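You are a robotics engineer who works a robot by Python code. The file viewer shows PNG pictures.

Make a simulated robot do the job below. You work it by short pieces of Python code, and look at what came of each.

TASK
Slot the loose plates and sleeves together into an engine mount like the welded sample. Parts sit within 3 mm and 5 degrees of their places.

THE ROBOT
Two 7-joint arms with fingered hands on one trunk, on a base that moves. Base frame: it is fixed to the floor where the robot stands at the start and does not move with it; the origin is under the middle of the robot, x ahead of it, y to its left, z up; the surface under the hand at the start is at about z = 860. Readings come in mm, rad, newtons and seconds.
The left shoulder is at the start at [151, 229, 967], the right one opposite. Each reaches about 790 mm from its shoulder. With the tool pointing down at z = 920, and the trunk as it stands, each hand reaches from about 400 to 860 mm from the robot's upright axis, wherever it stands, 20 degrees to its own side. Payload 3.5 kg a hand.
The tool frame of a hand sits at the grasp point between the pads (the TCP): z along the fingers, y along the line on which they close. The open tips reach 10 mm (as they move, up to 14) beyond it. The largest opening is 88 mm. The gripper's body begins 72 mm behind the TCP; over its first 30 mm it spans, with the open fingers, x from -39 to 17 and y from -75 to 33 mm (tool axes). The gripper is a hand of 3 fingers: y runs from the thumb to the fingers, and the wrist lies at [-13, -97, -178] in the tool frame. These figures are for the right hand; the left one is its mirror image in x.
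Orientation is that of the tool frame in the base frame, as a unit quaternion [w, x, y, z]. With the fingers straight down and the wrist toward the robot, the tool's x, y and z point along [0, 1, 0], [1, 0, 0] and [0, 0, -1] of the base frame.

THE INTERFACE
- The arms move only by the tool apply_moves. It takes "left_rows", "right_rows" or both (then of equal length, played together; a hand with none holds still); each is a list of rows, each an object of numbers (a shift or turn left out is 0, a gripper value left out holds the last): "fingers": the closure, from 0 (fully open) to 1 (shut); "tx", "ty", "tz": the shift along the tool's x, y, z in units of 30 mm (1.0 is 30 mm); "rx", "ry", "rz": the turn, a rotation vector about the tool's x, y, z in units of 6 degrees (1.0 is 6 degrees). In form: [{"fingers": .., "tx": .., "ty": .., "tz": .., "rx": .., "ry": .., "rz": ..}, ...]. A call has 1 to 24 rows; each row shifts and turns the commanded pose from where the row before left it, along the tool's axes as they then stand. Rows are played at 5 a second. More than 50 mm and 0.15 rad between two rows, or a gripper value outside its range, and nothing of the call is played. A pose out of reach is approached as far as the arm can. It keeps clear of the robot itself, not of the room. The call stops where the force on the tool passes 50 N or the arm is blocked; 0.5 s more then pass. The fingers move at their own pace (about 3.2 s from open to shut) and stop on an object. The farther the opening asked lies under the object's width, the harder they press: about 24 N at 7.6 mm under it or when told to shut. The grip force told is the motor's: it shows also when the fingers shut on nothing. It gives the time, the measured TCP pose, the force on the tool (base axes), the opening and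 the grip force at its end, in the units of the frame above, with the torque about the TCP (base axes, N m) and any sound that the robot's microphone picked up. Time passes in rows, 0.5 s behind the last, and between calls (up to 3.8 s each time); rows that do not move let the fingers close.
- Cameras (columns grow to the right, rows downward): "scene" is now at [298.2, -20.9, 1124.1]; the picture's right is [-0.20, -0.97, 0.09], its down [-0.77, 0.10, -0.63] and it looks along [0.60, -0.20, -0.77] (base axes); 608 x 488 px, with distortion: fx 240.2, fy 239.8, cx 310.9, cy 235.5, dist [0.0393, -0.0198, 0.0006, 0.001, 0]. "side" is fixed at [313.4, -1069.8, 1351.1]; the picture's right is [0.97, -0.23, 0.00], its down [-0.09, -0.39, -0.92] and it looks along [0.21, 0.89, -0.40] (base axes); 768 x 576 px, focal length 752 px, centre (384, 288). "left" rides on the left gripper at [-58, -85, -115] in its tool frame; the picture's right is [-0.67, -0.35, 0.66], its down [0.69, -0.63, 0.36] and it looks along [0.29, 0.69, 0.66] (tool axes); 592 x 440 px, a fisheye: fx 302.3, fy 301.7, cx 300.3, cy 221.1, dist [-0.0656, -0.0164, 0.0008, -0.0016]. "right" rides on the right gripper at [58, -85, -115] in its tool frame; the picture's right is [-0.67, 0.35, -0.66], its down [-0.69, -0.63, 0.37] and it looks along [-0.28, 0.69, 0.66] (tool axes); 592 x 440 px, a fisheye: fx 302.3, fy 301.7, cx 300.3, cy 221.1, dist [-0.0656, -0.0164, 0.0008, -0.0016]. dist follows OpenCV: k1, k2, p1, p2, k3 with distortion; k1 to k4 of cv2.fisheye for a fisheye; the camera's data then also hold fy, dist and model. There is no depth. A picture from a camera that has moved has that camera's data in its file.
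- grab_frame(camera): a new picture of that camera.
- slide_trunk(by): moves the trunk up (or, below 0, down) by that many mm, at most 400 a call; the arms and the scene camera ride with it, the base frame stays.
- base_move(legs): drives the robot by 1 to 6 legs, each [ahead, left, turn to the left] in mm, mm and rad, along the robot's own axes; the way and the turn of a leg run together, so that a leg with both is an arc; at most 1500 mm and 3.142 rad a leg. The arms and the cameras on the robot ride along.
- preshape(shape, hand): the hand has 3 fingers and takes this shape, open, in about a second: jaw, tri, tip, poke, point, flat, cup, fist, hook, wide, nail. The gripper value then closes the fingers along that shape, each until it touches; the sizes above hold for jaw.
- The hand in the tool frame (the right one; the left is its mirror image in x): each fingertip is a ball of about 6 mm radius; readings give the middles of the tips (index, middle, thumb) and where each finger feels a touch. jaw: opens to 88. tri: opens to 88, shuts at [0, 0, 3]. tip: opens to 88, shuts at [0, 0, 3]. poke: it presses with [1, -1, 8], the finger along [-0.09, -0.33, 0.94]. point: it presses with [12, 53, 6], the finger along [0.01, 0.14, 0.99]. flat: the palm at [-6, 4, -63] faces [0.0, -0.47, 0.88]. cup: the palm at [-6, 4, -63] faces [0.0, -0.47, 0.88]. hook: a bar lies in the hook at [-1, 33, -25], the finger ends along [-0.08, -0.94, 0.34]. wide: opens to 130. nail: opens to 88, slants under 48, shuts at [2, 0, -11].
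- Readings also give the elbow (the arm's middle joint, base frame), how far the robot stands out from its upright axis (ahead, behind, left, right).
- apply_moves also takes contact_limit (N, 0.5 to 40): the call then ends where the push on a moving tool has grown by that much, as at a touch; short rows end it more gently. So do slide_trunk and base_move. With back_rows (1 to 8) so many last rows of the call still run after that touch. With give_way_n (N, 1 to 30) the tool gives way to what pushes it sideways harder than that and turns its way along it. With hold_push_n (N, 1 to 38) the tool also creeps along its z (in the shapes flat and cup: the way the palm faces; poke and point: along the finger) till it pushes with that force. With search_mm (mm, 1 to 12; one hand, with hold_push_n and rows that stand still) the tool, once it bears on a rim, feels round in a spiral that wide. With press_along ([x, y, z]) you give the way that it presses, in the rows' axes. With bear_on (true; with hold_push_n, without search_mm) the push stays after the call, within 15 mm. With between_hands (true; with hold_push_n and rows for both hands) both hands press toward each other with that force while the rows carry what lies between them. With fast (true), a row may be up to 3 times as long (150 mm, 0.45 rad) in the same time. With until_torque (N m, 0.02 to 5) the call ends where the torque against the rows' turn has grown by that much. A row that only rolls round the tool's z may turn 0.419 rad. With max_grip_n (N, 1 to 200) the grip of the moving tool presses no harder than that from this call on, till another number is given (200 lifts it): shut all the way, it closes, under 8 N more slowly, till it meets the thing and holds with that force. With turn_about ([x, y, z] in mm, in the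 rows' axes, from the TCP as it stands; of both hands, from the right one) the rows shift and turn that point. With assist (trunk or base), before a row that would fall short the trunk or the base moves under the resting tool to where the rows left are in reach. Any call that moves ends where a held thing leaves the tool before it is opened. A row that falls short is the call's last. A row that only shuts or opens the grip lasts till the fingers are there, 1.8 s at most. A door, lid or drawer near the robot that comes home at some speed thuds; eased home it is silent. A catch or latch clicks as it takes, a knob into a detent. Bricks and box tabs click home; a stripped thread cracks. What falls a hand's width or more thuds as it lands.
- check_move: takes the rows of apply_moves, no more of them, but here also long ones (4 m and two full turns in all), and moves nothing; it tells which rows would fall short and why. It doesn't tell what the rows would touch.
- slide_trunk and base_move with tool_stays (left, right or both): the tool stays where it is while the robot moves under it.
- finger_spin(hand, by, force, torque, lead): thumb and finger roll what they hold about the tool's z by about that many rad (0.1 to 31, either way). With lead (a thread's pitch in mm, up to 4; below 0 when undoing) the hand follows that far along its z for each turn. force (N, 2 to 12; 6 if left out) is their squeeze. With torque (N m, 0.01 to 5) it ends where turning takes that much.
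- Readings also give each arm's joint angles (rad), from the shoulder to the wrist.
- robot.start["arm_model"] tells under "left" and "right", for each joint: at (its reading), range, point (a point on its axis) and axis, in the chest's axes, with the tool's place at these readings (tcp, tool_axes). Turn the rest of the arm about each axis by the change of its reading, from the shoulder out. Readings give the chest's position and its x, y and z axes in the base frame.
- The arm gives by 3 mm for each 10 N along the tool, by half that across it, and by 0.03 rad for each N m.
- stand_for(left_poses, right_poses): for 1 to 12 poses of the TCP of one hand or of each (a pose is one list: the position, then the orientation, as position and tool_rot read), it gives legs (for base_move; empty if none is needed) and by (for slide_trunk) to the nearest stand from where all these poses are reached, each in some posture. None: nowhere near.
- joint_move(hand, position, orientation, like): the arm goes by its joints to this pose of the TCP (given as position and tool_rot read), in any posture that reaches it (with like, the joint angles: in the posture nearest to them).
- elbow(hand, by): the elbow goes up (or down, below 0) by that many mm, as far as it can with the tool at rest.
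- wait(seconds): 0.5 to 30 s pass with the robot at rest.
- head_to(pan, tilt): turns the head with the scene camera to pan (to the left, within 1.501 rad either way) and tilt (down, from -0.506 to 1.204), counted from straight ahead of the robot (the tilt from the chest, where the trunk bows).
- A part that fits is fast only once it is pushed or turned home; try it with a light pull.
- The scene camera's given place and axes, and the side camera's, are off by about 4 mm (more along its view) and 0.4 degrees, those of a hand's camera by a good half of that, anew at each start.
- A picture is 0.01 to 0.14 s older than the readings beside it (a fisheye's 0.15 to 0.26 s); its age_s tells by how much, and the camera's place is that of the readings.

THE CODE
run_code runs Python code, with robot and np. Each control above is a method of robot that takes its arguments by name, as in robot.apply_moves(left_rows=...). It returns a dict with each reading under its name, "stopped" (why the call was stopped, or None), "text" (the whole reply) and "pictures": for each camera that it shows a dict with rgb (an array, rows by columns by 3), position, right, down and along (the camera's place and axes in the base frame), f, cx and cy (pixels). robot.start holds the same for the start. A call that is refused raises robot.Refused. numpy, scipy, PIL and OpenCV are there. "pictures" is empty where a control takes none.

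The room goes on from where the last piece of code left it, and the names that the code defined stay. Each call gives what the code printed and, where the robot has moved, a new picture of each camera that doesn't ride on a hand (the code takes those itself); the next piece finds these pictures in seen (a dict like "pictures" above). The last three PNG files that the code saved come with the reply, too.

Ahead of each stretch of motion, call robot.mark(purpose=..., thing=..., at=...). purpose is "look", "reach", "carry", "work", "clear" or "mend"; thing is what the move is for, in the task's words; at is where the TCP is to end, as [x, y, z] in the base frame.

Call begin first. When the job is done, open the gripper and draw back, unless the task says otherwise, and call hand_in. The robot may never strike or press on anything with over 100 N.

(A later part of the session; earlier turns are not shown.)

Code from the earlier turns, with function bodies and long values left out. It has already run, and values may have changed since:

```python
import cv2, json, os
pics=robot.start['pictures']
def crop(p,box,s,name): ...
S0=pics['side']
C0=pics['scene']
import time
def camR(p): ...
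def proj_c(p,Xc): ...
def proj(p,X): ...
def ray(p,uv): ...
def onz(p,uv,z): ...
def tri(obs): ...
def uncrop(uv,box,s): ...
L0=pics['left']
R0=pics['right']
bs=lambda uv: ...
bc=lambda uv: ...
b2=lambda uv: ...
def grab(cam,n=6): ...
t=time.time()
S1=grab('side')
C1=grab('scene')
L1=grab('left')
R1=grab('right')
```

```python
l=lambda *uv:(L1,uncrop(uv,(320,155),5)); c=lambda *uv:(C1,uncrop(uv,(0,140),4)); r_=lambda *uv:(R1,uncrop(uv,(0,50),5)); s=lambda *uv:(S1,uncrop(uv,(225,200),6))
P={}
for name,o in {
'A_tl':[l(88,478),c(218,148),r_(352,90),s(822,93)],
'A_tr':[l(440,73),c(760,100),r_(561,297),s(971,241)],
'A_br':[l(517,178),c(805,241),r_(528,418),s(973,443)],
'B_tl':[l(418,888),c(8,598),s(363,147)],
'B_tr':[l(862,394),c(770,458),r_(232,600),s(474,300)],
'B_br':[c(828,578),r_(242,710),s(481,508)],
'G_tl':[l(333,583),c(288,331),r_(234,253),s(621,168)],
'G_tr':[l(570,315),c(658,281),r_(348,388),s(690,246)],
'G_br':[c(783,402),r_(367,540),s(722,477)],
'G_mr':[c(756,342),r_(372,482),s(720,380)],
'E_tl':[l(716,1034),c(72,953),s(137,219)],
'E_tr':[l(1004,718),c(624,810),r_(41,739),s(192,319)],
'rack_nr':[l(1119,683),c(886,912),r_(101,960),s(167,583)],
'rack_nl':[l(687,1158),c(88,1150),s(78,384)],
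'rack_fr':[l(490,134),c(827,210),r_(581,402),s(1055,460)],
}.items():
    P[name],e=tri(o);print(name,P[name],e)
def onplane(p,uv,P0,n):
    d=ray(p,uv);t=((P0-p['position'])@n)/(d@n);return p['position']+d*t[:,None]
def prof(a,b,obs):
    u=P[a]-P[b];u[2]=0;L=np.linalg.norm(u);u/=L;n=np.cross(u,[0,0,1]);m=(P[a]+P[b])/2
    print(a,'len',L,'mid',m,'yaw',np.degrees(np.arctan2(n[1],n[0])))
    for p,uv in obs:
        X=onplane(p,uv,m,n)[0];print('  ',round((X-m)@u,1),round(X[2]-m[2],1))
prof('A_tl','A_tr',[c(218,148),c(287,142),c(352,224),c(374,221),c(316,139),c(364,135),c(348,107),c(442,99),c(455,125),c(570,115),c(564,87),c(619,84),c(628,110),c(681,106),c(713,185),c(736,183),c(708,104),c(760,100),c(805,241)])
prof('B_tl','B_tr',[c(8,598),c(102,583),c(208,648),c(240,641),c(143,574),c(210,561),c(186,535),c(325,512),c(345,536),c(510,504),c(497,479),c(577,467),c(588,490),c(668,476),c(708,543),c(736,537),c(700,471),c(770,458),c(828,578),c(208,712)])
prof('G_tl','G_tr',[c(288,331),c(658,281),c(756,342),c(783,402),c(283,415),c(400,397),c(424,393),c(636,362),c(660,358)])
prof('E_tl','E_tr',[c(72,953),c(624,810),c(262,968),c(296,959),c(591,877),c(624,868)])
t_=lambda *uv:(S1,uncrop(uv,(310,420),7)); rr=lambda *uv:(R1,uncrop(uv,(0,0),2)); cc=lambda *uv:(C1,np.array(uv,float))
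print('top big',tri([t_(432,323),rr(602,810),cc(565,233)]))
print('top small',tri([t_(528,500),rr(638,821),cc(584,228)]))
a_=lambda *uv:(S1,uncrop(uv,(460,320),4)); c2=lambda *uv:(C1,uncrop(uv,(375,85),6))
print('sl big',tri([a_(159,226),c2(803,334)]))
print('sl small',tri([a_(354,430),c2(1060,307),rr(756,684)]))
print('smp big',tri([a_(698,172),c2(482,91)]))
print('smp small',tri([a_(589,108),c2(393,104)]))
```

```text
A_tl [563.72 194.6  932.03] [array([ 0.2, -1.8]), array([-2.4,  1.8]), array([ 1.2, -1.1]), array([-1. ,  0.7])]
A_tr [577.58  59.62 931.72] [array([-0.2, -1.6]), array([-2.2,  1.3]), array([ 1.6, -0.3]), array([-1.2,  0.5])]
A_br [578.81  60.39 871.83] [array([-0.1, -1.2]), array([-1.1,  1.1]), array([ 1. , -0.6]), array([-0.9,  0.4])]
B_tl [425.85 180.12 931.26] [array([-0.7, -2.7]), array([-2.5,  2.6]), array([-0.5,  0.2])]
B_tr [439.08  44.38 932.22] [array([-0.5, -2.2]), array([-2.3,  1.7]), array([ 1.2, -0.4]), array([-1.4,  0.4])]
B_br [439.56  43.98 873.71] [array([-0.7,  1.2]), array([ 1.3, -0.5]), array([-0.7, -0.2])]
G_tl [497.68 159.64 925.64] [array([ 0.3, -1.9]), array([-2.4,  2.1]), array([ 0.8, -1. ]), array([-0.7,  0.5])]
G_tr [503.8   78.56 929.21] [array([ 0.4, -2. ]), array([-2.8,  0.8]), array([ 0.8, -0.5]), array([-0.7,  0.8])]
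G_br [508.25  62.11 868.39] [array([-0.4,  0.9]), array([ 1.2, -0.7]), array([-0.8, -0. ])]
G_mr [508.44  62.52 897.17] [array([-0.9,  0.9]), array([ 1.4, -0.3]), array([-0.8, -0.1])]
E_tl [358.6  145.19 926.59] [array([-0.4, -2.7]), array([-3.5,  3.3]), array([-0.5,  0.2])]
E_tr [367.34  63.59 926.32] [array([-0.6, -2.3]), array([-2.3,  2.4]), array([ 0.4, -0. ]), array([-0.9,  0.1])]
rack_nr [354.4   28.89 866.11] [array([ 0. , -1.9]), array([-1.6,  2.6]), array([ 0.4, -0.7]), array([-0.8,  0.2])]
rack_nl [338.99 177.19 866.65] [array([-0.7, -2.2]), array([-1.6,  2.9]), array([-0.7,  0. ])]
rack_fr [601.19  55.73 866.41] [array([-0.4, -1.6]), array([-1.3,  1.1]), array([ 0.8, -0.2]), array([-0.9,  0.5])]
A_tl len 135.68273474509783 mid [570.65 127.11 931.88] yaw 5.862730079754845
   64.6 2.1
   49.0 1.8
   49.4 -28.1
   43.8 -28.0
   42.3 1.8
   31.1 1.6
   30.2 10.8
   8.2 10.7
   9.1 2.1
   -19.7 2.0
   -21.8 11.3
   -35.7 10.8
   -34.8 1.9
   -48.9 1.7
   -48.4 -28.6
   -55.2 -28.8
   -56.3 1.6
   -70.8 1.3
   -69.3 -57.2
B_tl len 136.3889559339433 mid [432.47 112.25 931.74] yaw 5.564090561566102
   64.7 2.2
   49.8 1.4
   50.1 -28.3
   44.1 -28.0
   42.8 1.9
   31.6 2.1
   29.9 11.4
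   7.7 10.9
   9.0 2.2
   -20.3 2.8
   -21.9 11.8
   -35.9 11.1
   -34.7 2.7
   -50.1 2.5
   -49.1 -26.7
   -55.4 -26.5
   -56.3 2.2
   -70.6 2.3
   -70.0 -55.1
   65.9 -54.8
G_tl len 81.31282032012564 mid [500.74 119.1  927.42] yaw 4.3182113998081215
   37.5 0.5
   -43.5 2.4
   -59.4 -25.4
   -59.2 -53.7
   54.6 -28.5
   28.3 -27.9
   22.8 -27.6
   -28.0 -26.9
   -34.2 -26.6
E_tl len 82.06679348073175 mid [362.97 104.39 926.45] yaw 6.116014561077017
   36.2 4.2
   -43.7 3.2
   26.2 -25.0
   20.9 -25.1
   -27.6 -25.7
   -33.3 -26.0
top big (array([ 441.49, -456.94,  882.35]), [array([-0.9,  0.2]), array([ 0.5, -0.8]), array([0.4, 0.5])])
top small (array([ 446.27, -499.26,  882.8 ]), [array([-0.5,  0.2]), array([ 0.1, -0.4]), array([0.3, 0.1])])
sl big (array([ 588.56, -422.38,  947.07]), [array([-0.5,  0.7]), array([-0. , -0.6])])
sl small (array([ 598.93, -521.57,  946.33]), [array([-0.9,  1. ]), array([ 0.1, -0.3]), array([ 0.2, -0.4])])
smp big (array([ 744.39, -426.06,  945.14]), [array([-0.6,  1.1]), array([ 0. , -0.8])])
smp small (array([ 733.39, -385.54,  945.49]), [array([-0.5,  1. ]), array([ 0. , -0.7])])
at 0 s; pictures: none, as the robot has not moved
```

```python
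lib=r'''
import numpy as np, cv2
from PIL import Image
from scipy.spatial.transform import Rotation as Rot
from scipy.optimize import least_squares
from scipy.ndimage import map_coordinates, spline_filter
def rect(cx,cy,w,h): return np.array([[cx-w/2,cy-h/2],[cx+w/2,cy-h/2],[cx+w/2,cy+h/2],[cx-w/2,cy+h/2]])
def circ(cx,cy,r,n=36):
    a=np.arange(n)*2*np.pi/n; r=r/np.cos(np.pi/n); return np.c_[cx+r*np.cos(a),cy+r*np.sin(a)]
def rrect(w,h,r):
    o=[]
    for k,(sx,sy) in enumerate([(1,1),(-1,1),(-1,-1),(1,-1)]):
        for a in np.linspace(0,np.pi/2,4)+k*np.pi/2: o.append([sx*(w/2-r)+r*np.cos(a),sy*(h/2-r)+r*np.sin(a)])
    return np.array(o)
# prism: (loops, w0, w1, vertical?, smooth flags)
def shape(n,D):
    t=D['t'];H=D['H']
    if n in('base','sbase'):
        L=[rrect(D['bw'],D['bl'],D['cr']),circ(0,D['y1'],D['r1']),circ(0,D['y2'],D['r2'])]
        for s in(-1,1): L+=[rect(s*D['sx'],D['bs1'],D['sw'],D['bl1']),rect(s*D['sx'],D['bs2'],D['sw'],D['bl2'])]
        return [(L,-t,0,False,[1,1,1,0,0,0,0])]
    if n in('top','stop'):
        L=[rrect(D['tw'],D['tl'],D['cr']),circ(0,D['y1'],D['r1']),circ(0,D['y2'],D['r2'])]
        for s in(-1,1): L+=[rect(s*D['sx'],D['ts1'],D['tsw'],D['tl1']),rect(s*D['sx'],D['ts2'],D['tsw'],D['tl2'])]
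        return [(L,0,t,False,[1,1,1,0,0,0,0])]
    if n in('A','B','sA','sB'):
        l=D['L']/2;ny=D['ny'];w=D['nw']/2;nd=H-D['nd'];th=D['th'];bh=D['bh'];c=D['nc']
        def tab(y,a): return [[y+a/2,H],[y+a/2-D['tc'],H+th],[y-a/2+D['tc'],H+th],[y-a/2,H]]
        def btab(y,a): return [[y-a/2,0],[y-a/2+D['bc'],-bh],[y+a/2-D['bc'],-bh],[y+a/2,0]]
        def notch(y): return [[y+w+c,H],[y+w,nd],[y-w,nd],[y-w-c,H]]
        o=[[-l,0]]+btab(D['bs2'],D['bt2'])+btab(D['bs1'],D['bt1'])+[[l,0],[l,H]]+notch(ny)+tab(D['ts1'],D['tt1'])+tab(D['ts2'],D['tt2'])+notch(-ny)+[[-l,H]]
        return [([np.array(o)],-t/2,t/2,True,[0])]
    if n in('G','E','sG','sE'):
        w=D['cnw']/2;nd=D['cnd'];sx=D['sx'];c=D['cnc']
        def notch(y): return [[y-w-c,0],[y-w,nd],[y+w,nd],[y+w+c,0]]
        if n[-1]=='E':
            l=D['El']/2;o=[[-l,0]]+notch(-sx)+notch(sx)+[[l,0],[l,H],[-l,H]]
        else:
            l=D['Gl']/2;l2=D['Gt']/2;o=[[-l,0]]+notch(-sx)+notch(sx)+[[l,0],[l,D['Gh']],[l2,H],[-l2,H],[-l,D['Gh']]]
        return [([np.array(o)],-t/2,t/2,True,[0])]
    if n in('S1','S2','sS1','sS2'):
        k=n[-1]
        return [([circ(0,0,D['R'+k]),circ(0,0,D['Ri'+k])],-D['SL'],0,False,[2,1]),([circ(0,0,D['Rc'+k]),circ(0,0,D['Ri'+k])],0,D['Sh'],False,[2,1])]
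    if n=='rack':
        o=[([rect(0,0,D['kl'],D['kw'])],-3,0,False,[0])]
        for i in range(4):
            for s in(-1,1): o.append(([rect((i-1.5)*D['kp']+s*D['kg'],0,D['kt'],D['kb'])],0,D['kh'],False,[0]))
        return o
    if n=='mat': return [([rect(0,0,D['mw'],D['ml'])],-3,0,False,[0])]
def to3(uv,w,vert):
    w=np.broadcast_to(w,(len(uv),))
    return np.c_[w,uv] if vert else np.c_[uv,w]
def edges(n,D):
    A=[];B=[];K=[]
    for L,w0,w1,vert,sm in shape(n,D):
        for lp,s in zip(L,sm):
            nx=np.roll(lp,-1,0)
            for w in(w0,w1): A.append(to3(lp,w,vert));B.append(to3(nx,w,vert));K+=[0]*len(lp)
            if s!=1: A.append(to3(lp,w0,vert));B.append(to3(lp,w1,vert));K+=[s]*len(lp)
    return np.vstack(A),np.vstack(B),np.array(K)
def PR(v): return Rot.from_euler('xyz',v[3:6],degrees=True).as_matrix()
def PT(v):
    T=np.eye(4);T[:3,:3]=PR(v);T[:3,3]=v[:3];return T
def TP(T): return np.r_[T[:3,3],Rot.from_matrix(T[:3,:3]).as_euler('xyz',degrees=True)]
def occluded(X,C,poses,D):
    occ=np.zeros(len(X),bool)
    for n,v in poses.items():
        R=PR(v);x=(X-v[:3])@R;c=(C-v[:3])@R
        for L,w0,w1,vert,sm in shape(n,D):
            xx,cc=(x[:,[1,2,0]],c[[1,2,0]]) if vert else (x,c)
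            e=0.12
            lo=np.r_[L[0].min(0),w0]+e;hi=np.r_[L[0].max(0),w1]-e
            d=cc-xx;d[np.abs(d)<1e-9]=1e-9
            t0=(lo-xx)/d;t1=(hi-xx)/d
            ta=np.maximum(np.minimum(t0,t1).max(1),0);tb=np.minimum(np.maximum(t0,t1).min(1),1)
            idx=np.where((tb>ta)&~occ)[0]
            if not len(idx):continue
            S=8;o=lo[:2]-1;sz=((hi[:2]-o+2)*S).astype(int)
            m=np.zeros((sz[1],sz[0]),np.uint8)
            cv2.fillPoly(m,[np.round((lp-o)*S*16).astype(np.int32) for lp in L],1,shift=4)
            m=cv2.erode(m,np.ones((5,5),np.uint8))
            tt=ta[idx,None]+(tb-ta)[idx,None]*np.linspace(0,1,40)[None]**1.5
            p=xx[idx,None,:2]+d[idx,None,:2]*tt[...,None];q=np.round((p-o)*S).astype(int)
            occ[idx]|=m[q[...,1].clip(0,sz[1]-1),q[...,0].clip(0,sz[0]-1)].any(1)
    return occ
'''
exec(lib)
D=dict(t=6,H=60,bw=120,bl=170,cr=5,y1=19,r1=16,y2=-23,r2=11.5,sx=27,bs1=22,bl1=16,bs2=-20,bl2=28,sw=7,tw=82,tl=124,ts1=22,ts2=-26,tsw=7.5,tl1=24,tl2=16,
 L=136,ny=49,nw=7,nd=30,th=9,bh=5.5,nc=0,tc=0,bc=0,bt1=14,bt2=26,tt1=22,tt2=14,cnw=7,cnd=30,cnc=0,El=82,Gl=114,Gt=82,Gh=30,
 R1=15,R2=10.5,Ri1=9,Ri2=6,Rc1=20,Rc2=15,SL=71,Sh=12,kl=250,kw=150,kp=70,kg=8,kt=6,kb=70,kh=16,mw=36,ml=140)
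W={'base':np.array([765.6,-14.6,868,0,0,8.5]),'A':np.array([573.6,127.4,872,0,0,5.8]),'B':np.array([435.5,112.6,872,0,0,5.6]),
 'G':np.array([503.7,119.4,867,0,0,5]),'E':np.array([366,104.7,866.5,0,0,6.1]),'rack':np.array([470,116.5,866.3,0,0,6.1]),
 'top':np.array([443.6,-476,876.5,0,0,6.4]),'S1':np.array([588.6,-422.4,935,0,0,0]),'S2':np.array([598.9,-521.6,934.5,0,0,0])}
Tb=np.linalg.inv(PT(W['base']))
for uv in [(340,217),(414,209),(548,202),(672,191),(378,352),(460,344),(601,333),(733,318),(356,277),(516,273),(576,262),(683,256)]:
    X=onz(C1,bc(uv)+[-1,0.5],868.3)[0];print((Tb@np.r_[X,1])[:2])
Tb=np.linalg.inv(PT(W['top']))
for uv in [(200,310),(240,302),(283,394),(243,402),(562,233),(600,225),(652,314),(612,322),(304,532),(345,523),(378,587),(335,597),(688,445),(728,436),(764,498),(722,508),(319,323),(546,323),(445,500),(610,500),(95,222),(592,117),(903,615),(330,752)]:
    X=onz(S1,uncrop(uv,(310,420),7)+[-.7,.2],882.5)[0];print((Tb@np.r_[X,1])[:2],end=';')
```

```text
[27.99 36.3 ]
[28.91 20.19]
[27.25 -9.23]
[ 27.62 -37.79]
[-27.51  36.84]
[-27.52  20.2 ]
[-28.64  -9.08]
[-27.96 -37.91]
[ 2.45 36.73]
[-1.68  3.59]
[ 0.62 -9.95]
[ -0.92 -33.46]
[-30.65  33.07];[-24.63  32.96];[-24.98  10.49];[-30.84  10.65];[25.2  33.08];[31.2  33.06];[30.87 10.33];[24.75 10.5 ];[-31.07 -19.16];[-25.22 -19.22];[-25.05 -33.32];[-31.11 -33.32];[ 25.07 -19.23];[ 31.06 -19.25];[ 30.82 -33.41];[ 24.58 -33.46];[-15.28  24.39];[15.67 13.46];[-10.76 -19.17];[ 10.66 -26.74];[-39.41  58.81];[39.61 59.46];[ 39.32 -62.06];[-40.81 -61.83];
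at 0 s; pictures: none, as the robot has not moved
```

```python
lib2=r'''
def campose(p,CAL):
    c=CAL[p['cam']].copy()
    if 'dj' in p: c=c+p['dj']
    if 'R0' not in p: p['R0']=camR(p)
    R=p['R0']
    return p['position']+c[:3]@R, Rot.from_rotvec(np.radians(c[3:6])).as_matrix()@R
def cp(p):
    C,R=campose(p,CAL);q=dict(p);q['position']=C;q['right'],q['down'],q['along']=R;q.pop('R0');return q
def pj(p,X,CAL):
    C,R=campose(p,CAL);return proj_c(p,(np.atleast_2d(X)-C)@R.T)
def samples(p,n,poses,D,CAL,step=1.5,margin=1.2):
    A,B,K=edges(n,D);v=poses[n];R=PR(v);Aw=A@R.T+v[:3];Bw=B@R.T+v[:3]
    C,Rc=campose(p,CAL);a=pj(p,Aw,CAL);b=pj(p,Bw,CAL);ln=np.linalg.norm(a-b,axis=1);l3=np.linalg.norm(A-B,axis=1)
    keep=K!=2
    if (K==2).any():
        i2=np.where(K==2)[0];cl=(C-v[:3])@R
        for g in i2.reshape(-1,36):
            d=A[g,:2]-cl[:2];an=np.arctan2(d[:,0]*cl[1]-d[:,1]*cl[0],-(d@cl[:2]));keep[g[an.argmax()]]=True;keep[g[an.argmin()]]=True
    I=[];T=[]
    for i in np.where(keep)[0]:
        if l3[i]<3.9 and n not in 'AB':
            k=max(1,int(ln[i]/step));t=(np.arange(k)+.5)/k
        else:
            if ln[i]<2*margin or ln[i]>1500: continue
            k=max(1,int((ln[i]-2*margin)/step)+1);t=0.5+(np.arange(k)-(k-1)/2)*step/ln[i]
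        I+=[i]*len(t);T+=list(t)
    I=np.array(I,int);T=np.array(T)
    X=Aw[I]+(Bw-Aw)[I]*T[:,None];uv=pj(p,X,CAL);tg=pj(p,X+(Bw-Aw)[I]*1e-3,CAL)-uv;tg/=np.linalg.norm(tg,axis=1)[:,None]+1e-15
    h,w=p['rgb'].shape[:2]
    dd=(X-C);cs=(dd@Rc[2])/np.linalg.norm(dd,axis=1)
    ok=(uv[:,0]>4)&(uv[:,0]<w-5)&(uv[:,1]>4)&(uv[:,1]<h-5)&(cs>0.5)
    ok&=~occluded(X,C,poses,D)
    if 'mask' in p:
        q=np.round(uv).astype(int);ok&=p['mask'][q[:,1].clip(0,h-1),q[:,0].clip(0,w-1)]==0
    return I[ok],T[ok],uv[ok],tg[ok]
def chans(p):
    if 'ch' not in p:
        f=p.get('f32',p['rgb']).astype(float);Y=f@[.299,.587,.114]
        p['ch']=[spline_filter(Y,3),spline_filter((f[...,1]-0.7*f[...,0]-0.3*f[...,2])*(0.6 if p['cam'] in('left','right') else 0.3),3)]
    return p['ch']
def findedge(p,uv,tg,rng,thr=2.5):
    nr=np.c_[-tg[:,1],tg[:,0]];ds=0.25;s=np.arange(-rng-.75,rng+.76,ds)
    G=0
    for ch in chans(p):
        pr=0
        for o in(-.7,0,.7):
            q=uv[:,None]+nr[:,None]*s[None,:,None]+tg[:,None]*o
            pr=pr+map_coordinates(ch,[q[...,1],q[...,0]],order=3,prefilter=False,mode='nearest')/3
        G=G+((pr[:,4:]-pr[:,:-4]))**2
    G=np.sqrt(G);s=s[2:-2]
    pk=(G[:,1:-1]>=G[:,:-2])&(G[:,1:-1]>G[:,2:])
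    sc=np.where(pk,G[:,1:-1]**.5*np.exp(-.5*(s[1:-1]/(rng*.8))**2),0);j=sc.argmax(1)+1;i=np.arange(len(uv))
    g0,g1,g2=G[i,j-1],G[i,j],G[i,j+1]
    off=s[j]+ds*.5*(g0-g2)/(g0-2*g1+g2-1e-9)
    ok=(sc.max(1)>0)&(g1>thr)
    return uv+nr*off[:,None],nr,ok,g1
def vposes(p,W):
    o={}
    for n,k in p['objs'].items():
        o[n]=k(W) if callable(k) else W[k]
    return o
def fit(views,W,D,CAL,fw={},fd={},fc={},fj=None,rngs=(3,2,1.5),verbose=True,extra=None):
    # fw: key->prior sd (6), fd: dim->sd, fc: cam->sd(6) about CAL0
    W0={k:W[k].copy() for k in fw};D0={k:D[k] for k in fd}
    idx=[];x=[];x0=[];sd=[]
    for k,s in fw.items():
        for i in range(6):
            if s[i]>0: idx.append(('w',k,i));x.append(W[k][i]);x0.append(0 if (i in(3,4) and len(s)>6) else W[k][i]);sd.append(s[i])
    for k,s in fd.items(): idx.append(('d',k,0));x.append(D[k]);x0.append(D[k]);sd.append(s)
    for k,s in fc.items():
        for i in range(6): idx.append(('c',k,i));x.append(CAL[k][i]);x0.append(0);sd.append(s[i//3])
    if fj:
        for vi,p in enumerate(views):
            if p['cam'] in fj:
                p.setdefault('dj',np.zeros(6))
                for i in range(6): idx.append(('j',vi,i));x.append(p['dj'][i]);x0.append(0);sd.append(fj[p['cam']][i//3])
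    x=np.array(x,float);x0=np.array(x0,float);sd=np.array(sd,float)
    def put(x):
        for (ty,k,i),v in zip(idx,x):
            if ty=='w':W[k][i]=v
            elif ty=='d':D[k]=v
            elif ty=='c':CAL[k][i]=v
            else: views[k]['dj'][i]=v
    for rng in rngs:
        M=[]
        for p in views:
            ps=vposes(p,W);S={n:samples(p,n,ps,D,CAL) for n in ps}
            alluv=np.vstack([s[2] for s in S.values()]);alltg=np.vstack([s[3] for s in S.values()])
            m=[]
            for n,(I,T,uv,tg) in S.items():
                if len(I)<4 or n in p.get('skip',()):continue
                q,nr,ok,g=findedge(p,uv,tg,rng)
                d=alluv[None]-uv[:,None];dn=np.abs((d*nr[:,None]).sum(2));dt=np.abs((d*tg[:,None]).sum(2))
                close=((dt<0.9)&(dn>0.3)&(dn<p.get('sep',2.4))&(np.abs(tg@alltg.T)>.8)).any(1)
                w=np.minimum(1,g/12)*np.where(close,0.25,1)
                if ok.sum()>2: m.append((n,I[ok],T[ok],q[ok],nr[ok],w[ok]))
            M.append(m)
        names={mm[0] for m in M for mm in m};cache={}
        def res(x):
            put(x);key=tuple(D[k] for k in fd)
            if key not in cache: cache[key]={n:edges(n,D) for n in names}
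            E=cache[key];o=[]
            for p,m in zip(views,M):
                if not m: continue
                ps=vposes(p,W);XX=[]
                for n,I,T,q,nr,w in m:
                    A,B,K=E[n];v=ps[n];XX.append((A[I]+(B-A)[I]*T[:,None])@PR(v).T+v[:3])
                o.append(((pj(p,np.vstack(XX),CAL)-np.vstack([a[3] for a in m]))*np.vstack([a[4] for a in m])).sum(1))
            return np.concatenate(o)
        wt=np.concatenate([mm[5] for m in M for mm in m])
        for it in range(2):
            r=res(x);J=np.array([(res(x+np.eye(len(x))[i]*1e-3)-r)/1e-3 for i in range(len(x))]).T
            dx=np.zeros(len(x))
            for k in range(8):
                rr=r+J@dx;ww=wt**2/(1+(rr/(rng*.25))**2)/0.5**2
                Hh=J.T@(J*ww[:,None])+np.diag(1/sd**2)
                dx=-np.linalg.solve(Hh,J.T@(ww*r)+(x-x0)/sd**2)
            x=x+dx
        r=res(x)
    se=np.sqrt(np.diag(np.linalg.inv(Hh)))
    if verbose:
        k=0;s=''
        for p,m in zip(views,M):
            s+=' | '+p['cam']+':'
            for mm in m: n=len(mm[1]);s+=' %s %d/%.2f'%(mm[0],n,np.median(np.abs(r[k:k+n])));k+=n
        print(s)
        for k in fw: print(k,W[k],'+-',np.array([e for (ty,kk,i),e in zip(idx,se) if ty=='w' and kk==k]))
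        if fd: print(' '.join('%s=%.2f(%.2f)'%(kk,D[kk],e) for (ty,kk,i),e in zip(idx,se) if ty=='d'))
        for k in fc: print(k,CAL[k],'+-',np.array([e for (ty,kk,i),e in zip(idx,se) if ty=='c' and kk==k]))
def show(p,name,box=None,s=None,only=None,draw=True,gain=1.0,pad=15):
    ps=vposes(p,W);S={n:samples(p,n,ps,D,CAL,step=1.0,margin=0.2)[2] for n in ps}
    h,w=p['rgb'].shape[:2]
    if box is None:
        u=np.vstack([S[n] for n in (only or ps)]);box=(max(0,int(u[:,0].min()-pad)),max(0,int(u[:,1].min()-pad)),min(w,int(u[:,0].max()+pad)),min(h,int(u[:,1].max()+pad)))
    x0,y0,x1,y1=box
    if s is None: s=max(1,min(10,int(min(1200/(x1-x0),1000/(y1-y0)))))
    c=cv2.resize(np.clip(p['rgb'][y0:y1,x0:x1]*float(gain),0,255).astype(np.uint8),None,fx=s,fy=s,interpolation=cv2.INTER_CUBIC)
    cols=[(255,0,0),(255,255,0),(0,255,255),(255,0,255),(0,255,0),(255,128,0)]
    if draw:
        for i,(n,uv) in enumerate(S.items()):
            for q in ((uv-[x0,y0]+.5)*s-.5): cv2.circle(c,(int(round(q[0])),int(round(q[1]))),1 if s>3 else 0,cols[i%6],-1)
    Image.fromarray(c).save(name);return box,s
'''
exec(lib2)
CAL={k:np.zeros(6) for k in('side','scene','left','right')}
D.update(sx=28,bs1=28.3,bl1=16.3,bs2=-23.5,bl2=28.7,sw=6.2,tsw=6.2,tl1=22.5,tl2=14.2,ts1=23,ts2=-25,y1=20.2,y2=-21.7,tw=80,tl=121,t=5.7)
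W['top'][1]-=1.3
for q in(S1,C1,L1,R1): q['objs']={k:k for k in W}
R1['skip']=('S1',)
# seed camera offsets from hand-picked points
obs={'A_tl':[l(88,478),c(218,148),r_(352,90),s(822,93)],'A_tr':[l(440,73),c(760,100),r_(561,297),s(971,241)],'A_br':[l(517,178),c(805,241),r_(528,418),s(973,443)],
'B_tl':[l(418,888),c(8,598),s(363,147)],'B_tr':[l(862,394),c(770,458),r_(232,600),s(474,300)],'E_tl':[l(716,1034),c(72,953),s(137,219)],'E_tr':[l(1004,718),c(624,810),r_(41,739),s(192,319)],
'G_tl':[l(333,583),c(288,331),r_(234,253),s(621,168)],'G_tr':[l(570,315),c(658,281),r_(348,388),s(690,246)],
'rack_nr':[l(1119,683),c(886,912),r_(101,960),s(167,583)],'rack_nl':[l(687,1158),c(88,1150),s(78,384)],'rack_fr':[l(490,134),c(827,210),r_(581,402),s(1055,460)],
'big':[(S1,bs((502,265))),(C1,bc((436,275))),(L1,b2((761,229))),(R1,b2((385,218)))],'small':[(S1,bs((605,341))),(C1,bc((629,259))),(L1,b2((787,197))),(R1,b2((416,244)))],
'tb':[t_(432,323),rr(602,810),cc(565,233)],'ts':[t_(528,500),rr(638,821),cc(584,228)],'s1':[a_(159,226),c2(803,334)],'s2':[a_(354,430),c2(1060,307),rr(756,684)]}
cams=list(CAL);sdc=np.concatenate([[4]*3+[.4]*3]*2+[[2.2]*3+[.22]*3]*2)
def f(x):
    K={k:x[i*6:i*6+6] for i,k in enumerate(cams)};X=x[24:].reshape(-1,3)
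    return np.concatenate([x[:24]/sdc]+[(pj(p,X[i],K)[0]-uv)/.4 for i,o in enumerate(obs.values()) for p,uv in o])
o=least_squares(f,np.r_[np.zeros(24),np.concatenate([tri(o)[0] for o in obs.values()])],loss='soft_l1')
for i,k in enumerate(cams):CAL[k]=o.x[i*6:i*6+6].copy();print(k,CAL[k])
P=dict(zip(obs,o.x[24:].reshape(-1,3)))
for k in P:print(k,P[k])
for n in 'ABGE':
    m=(P[n+'_tl']+P[n+'_tr'])/2;W[n][:3]=m+[2.9,0.3,-60]
W['base'][:3]=(P['big']+P['small'])/2+[-.1,.75,0];W['top'][:3]=(P['tb']+P['ts'])/2+[-.1,.75,-5.7];W['S1'][:3]=P['s1']-[0,0,12];W['S2'][:3]=P['s2']-[0,0,12];W['rack'][:3]=(P['rack_nl']+P['rack_fr'])/2
show(C1,'a.png',only=['rack','A','B']);show(S1,'b.png',only=['top','S1','S2']);show(L1,'c.png',only=['rack','base'])
```

```text
side [ 0.67  0.43  1.09  0.02  0.16 -0.03]
scene [-2.31  2.75 -2.42 -0.09 -0.14  0.21]
left [ 0.13  0.08  0.94 -0.17 -0.05 -0.02]
right [ 1.85  0.46 -0.26 -0.04  0.1  -0.05]
A_tl [562.29 195.07 932.05]
A_tr [576.54  60.2  931.57]
A_br [577.69  61.   871.75]
B_tl [423.86 180.5  931.41]
B_tr [438.    45.2  931.57]
E_tl [357.03 145.88 926.04]
E_tr [365.98  64.64 925.7 ]
G_tl [496.48 160.44 925.44]
G_tr [502.97  79.42 928.4 ]
rack_nr [353.28  29.63 865.27]
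rack_nl [337.37 177.7  866.62]
rack_fr [600.    56.28 866.39]
big [761.45   6.23 868.7 ]
small [767.15 -35.61 868.74]
tb [ 440.65 -457.56  882.71]
ts [ 445.22 -499.93  883.35]
s1 [ 587.26 -422.21  947.28]
s2 [ 597.95 -521.66  947.1 ]
at 0 s; pictures: a.png, b.png, c.png
```

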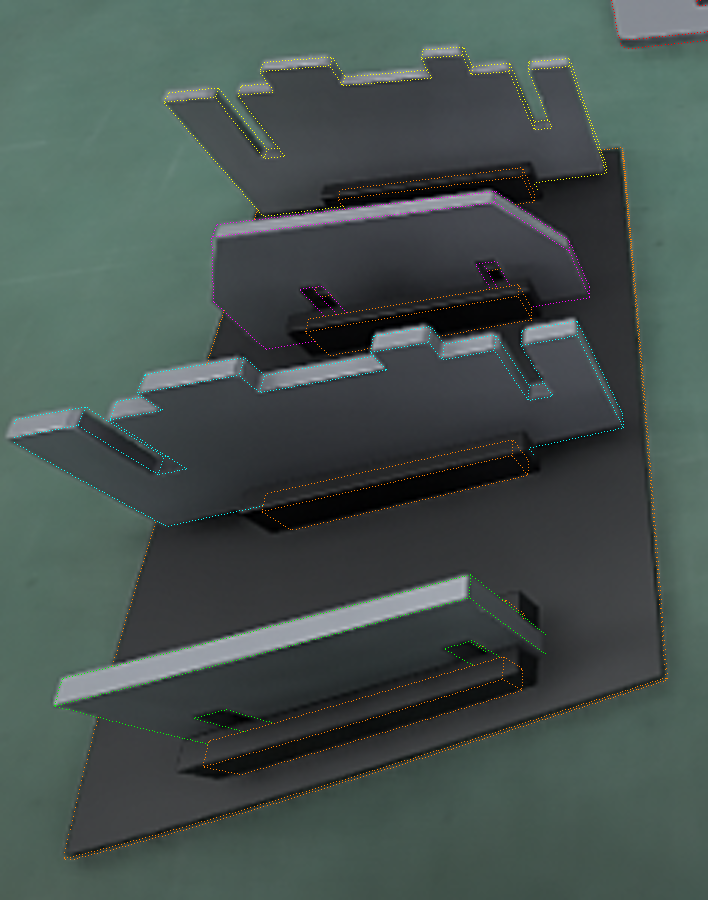

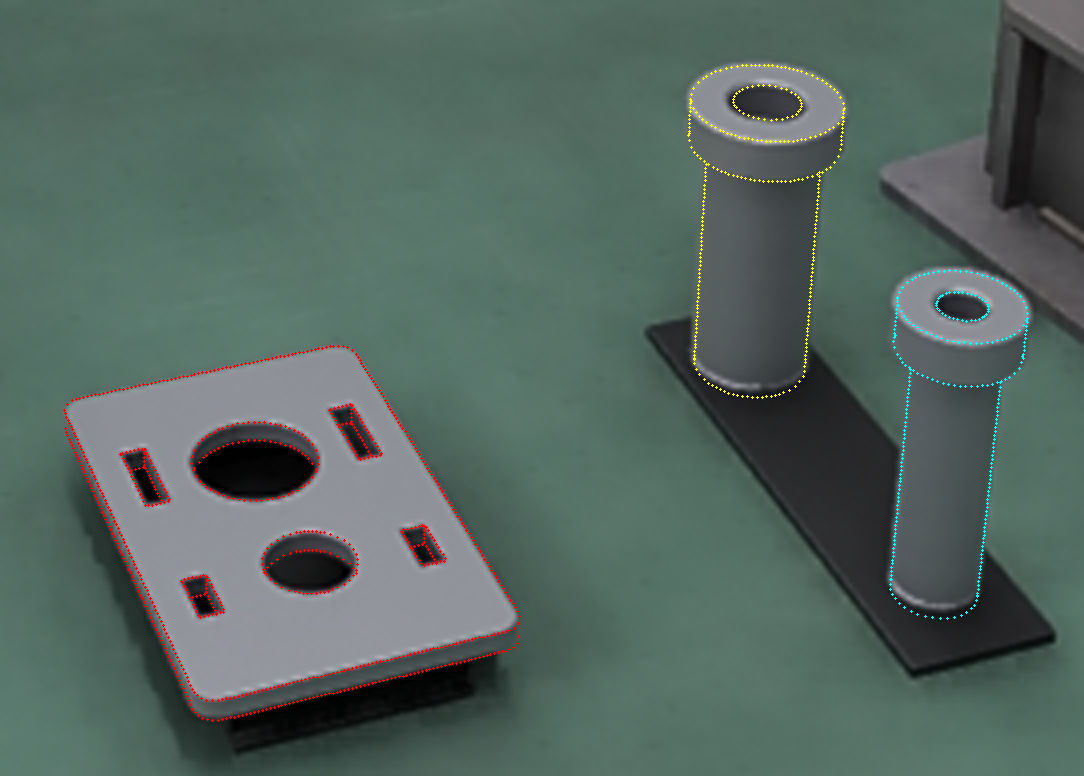

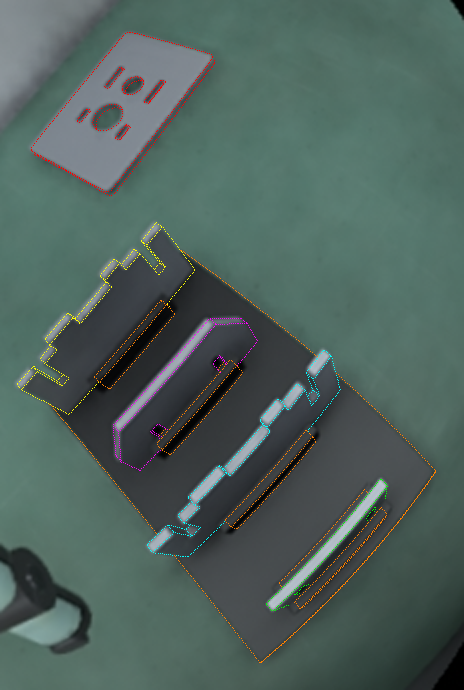

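```python
D.update(kb=80,kh=17,kg=7.5,SL=69)
V0=[S1,C1,L1,R1]
fw={'base':[5,5,5,0,0,3],'rack':[5,5,5,0,0,3],'top':[5,5,5,0,0,3],'S1':[5,5,5,0,0,0],'S2':[5,5,5,0,0,0]}
for n in 'ABGE': fw[n]=[5,5,5,0,2,3,'lvl']
fd={k:1.0 for k in D if k not in('bh','bc','bt1','bt2','mw','ml','cnc')}
fc={'side':(3,.4),'scene':(3,.4),'left':(2,.25),'right':(2,.25)}
t=time.time()
fit(V0,W,D,CAL,fw,fd,fc,rngs=(2.5,2,1.5,1.2));print(time.time()-t)
show(C1,'a.png',box=(0,150,230,410),s=5);show(S1,'b.png',only=['base']);show(L1,'c.png',only=['rack'])
```

```text
| side: base 394/0.11 A 153/0.17 B 147/0.17 G 107/0.14 E 104/0.18 rack 550/0.24 top 509/0.09 S1 211/0.14 S2 193/0.12 | scene: base 374/0.13 A 386/0.14 B 495/0.14 G 251/0.12 E 283/0.11 rack 1337/0.20 top 340/0.16 S1 169/0.13 S2 173/0.15 | left: base 393/0.09 A 251/0.14 B 264/0.14 G 168/0.21 E 125/0.04 rack 971/0.23 | right: base 382/0.09 A 184/0.13 B 106/0.12 G 113/0.15 E 6/0.22 rack 461/0.26 top 305/0.12 S2 144/0.23
base [764.04 -14.59 867.92   0.     0.     8.28] +- [1.18 1.21 1.08 0.14]
rack [468.08 116.14 865.96   0.     0.     6.23] +- [1.1  1.07 1.06 0.11]
top [ 442.51 -479.22  877.58    0.      0.      6.22] +- [1.15 1.12 1.05 0.13]
S1 [ 587.25 -423.19  936.93    0.      0.      0.  ] +- [1.13 1.13 1.03]
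S2 [ 598.16 -522.59  936.89    0.      0.      0.  ] +- [1.23 1.21 1.04]
A [572.64 127.56 871.61   0.    -0.3    6.19] +- [1.14 1.12 1.07 0.18 0.12]
B [433.61 112.47 871.25   0.    -0.06   6.22] +- [1.09 1.06 1.07 0.12 0.11]
G [503.29 120.05 865.48   0.    -0.36   6.11] +- [1.12 1.08 1.08 0.25 0.14]
E [364.1  105.33 864.52   0.     0.03   6.21] +- [1.09 1.06 1.09 0.16 0.12]
t=6.00(0.03) H=59.47(0.22) bw=120.86(0.26) bl=169.55(0.32) cr=6.21(0.34) y1=20.08(0.12) r1=16.03(0.07) y2=-21.89(0.12) r2=11.02(0.07) sx=27.97(0.07) bs1=28.10(0.52) bl1=16.80(0.82) bs2=-23.85(0.53) bl2=29.17(0.81) sw=5.96(0.52) tw=79.93(0.17) tl=120.13(0.23) ts1=22.96(0.10) ts2=-24.94(0.10) tsw=6.12(0.14) tl1=21.98(0.38) tl2=13.98(0.36) L=135.32(0.26) ny=49.78(0.10) nw=6.82(0.21) nd=30.32(0.22) th=9.08(0.08) nc=0.14(0.17) tc=0.57(0.17) tt1=21.89(0.26) tt2=14.03(0.26) cnw=6.77(0.19) cnd=30.28(0.31) El=81.91(0.24) Gl=114.00(0.36) Gt=80.13(0.31) Gh=29.89(0.40) R1=15.96(0.08) R2=10.94(0.06) Ri1=9.94(0.12) Ri2=6.02(0.10) Rc1=20.97(0.10) Rc2=15.98(0.08) SL=69.65(0.19) Sh=10.79(0.12) kl=250.20(0.43) kw=149.21(0.26) kp=70.01(0.12) kg=7.14(0.06) kt=7.91(0.05) kb=79.15(0.19) kh=17.08(0.09)
side [ 0.82 -2.5  -1.86  0.2   0.17 -0.01] +- [1.95 1.14 1.8  0.03 0.1  0.05]
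scene [-1.31  3.34 -2.37 -0.1  -0.22  0.36] +- [1.02 0.99 0.98 0.04 0.07 0.08]
left [ 0.3   1.29  2.66 -0.24 -0.34  0.17] +- [1.09 1.05 1.03 0.08 0.07 0.08]
right [ 1.77 -0.14 -0.27  0.09  0.05  0.11] +- [1.03 1.   1.   0.08 0.07 0.07]
9.620920181274414
at 0 s; pictures: a.png, b.png, c.png
```

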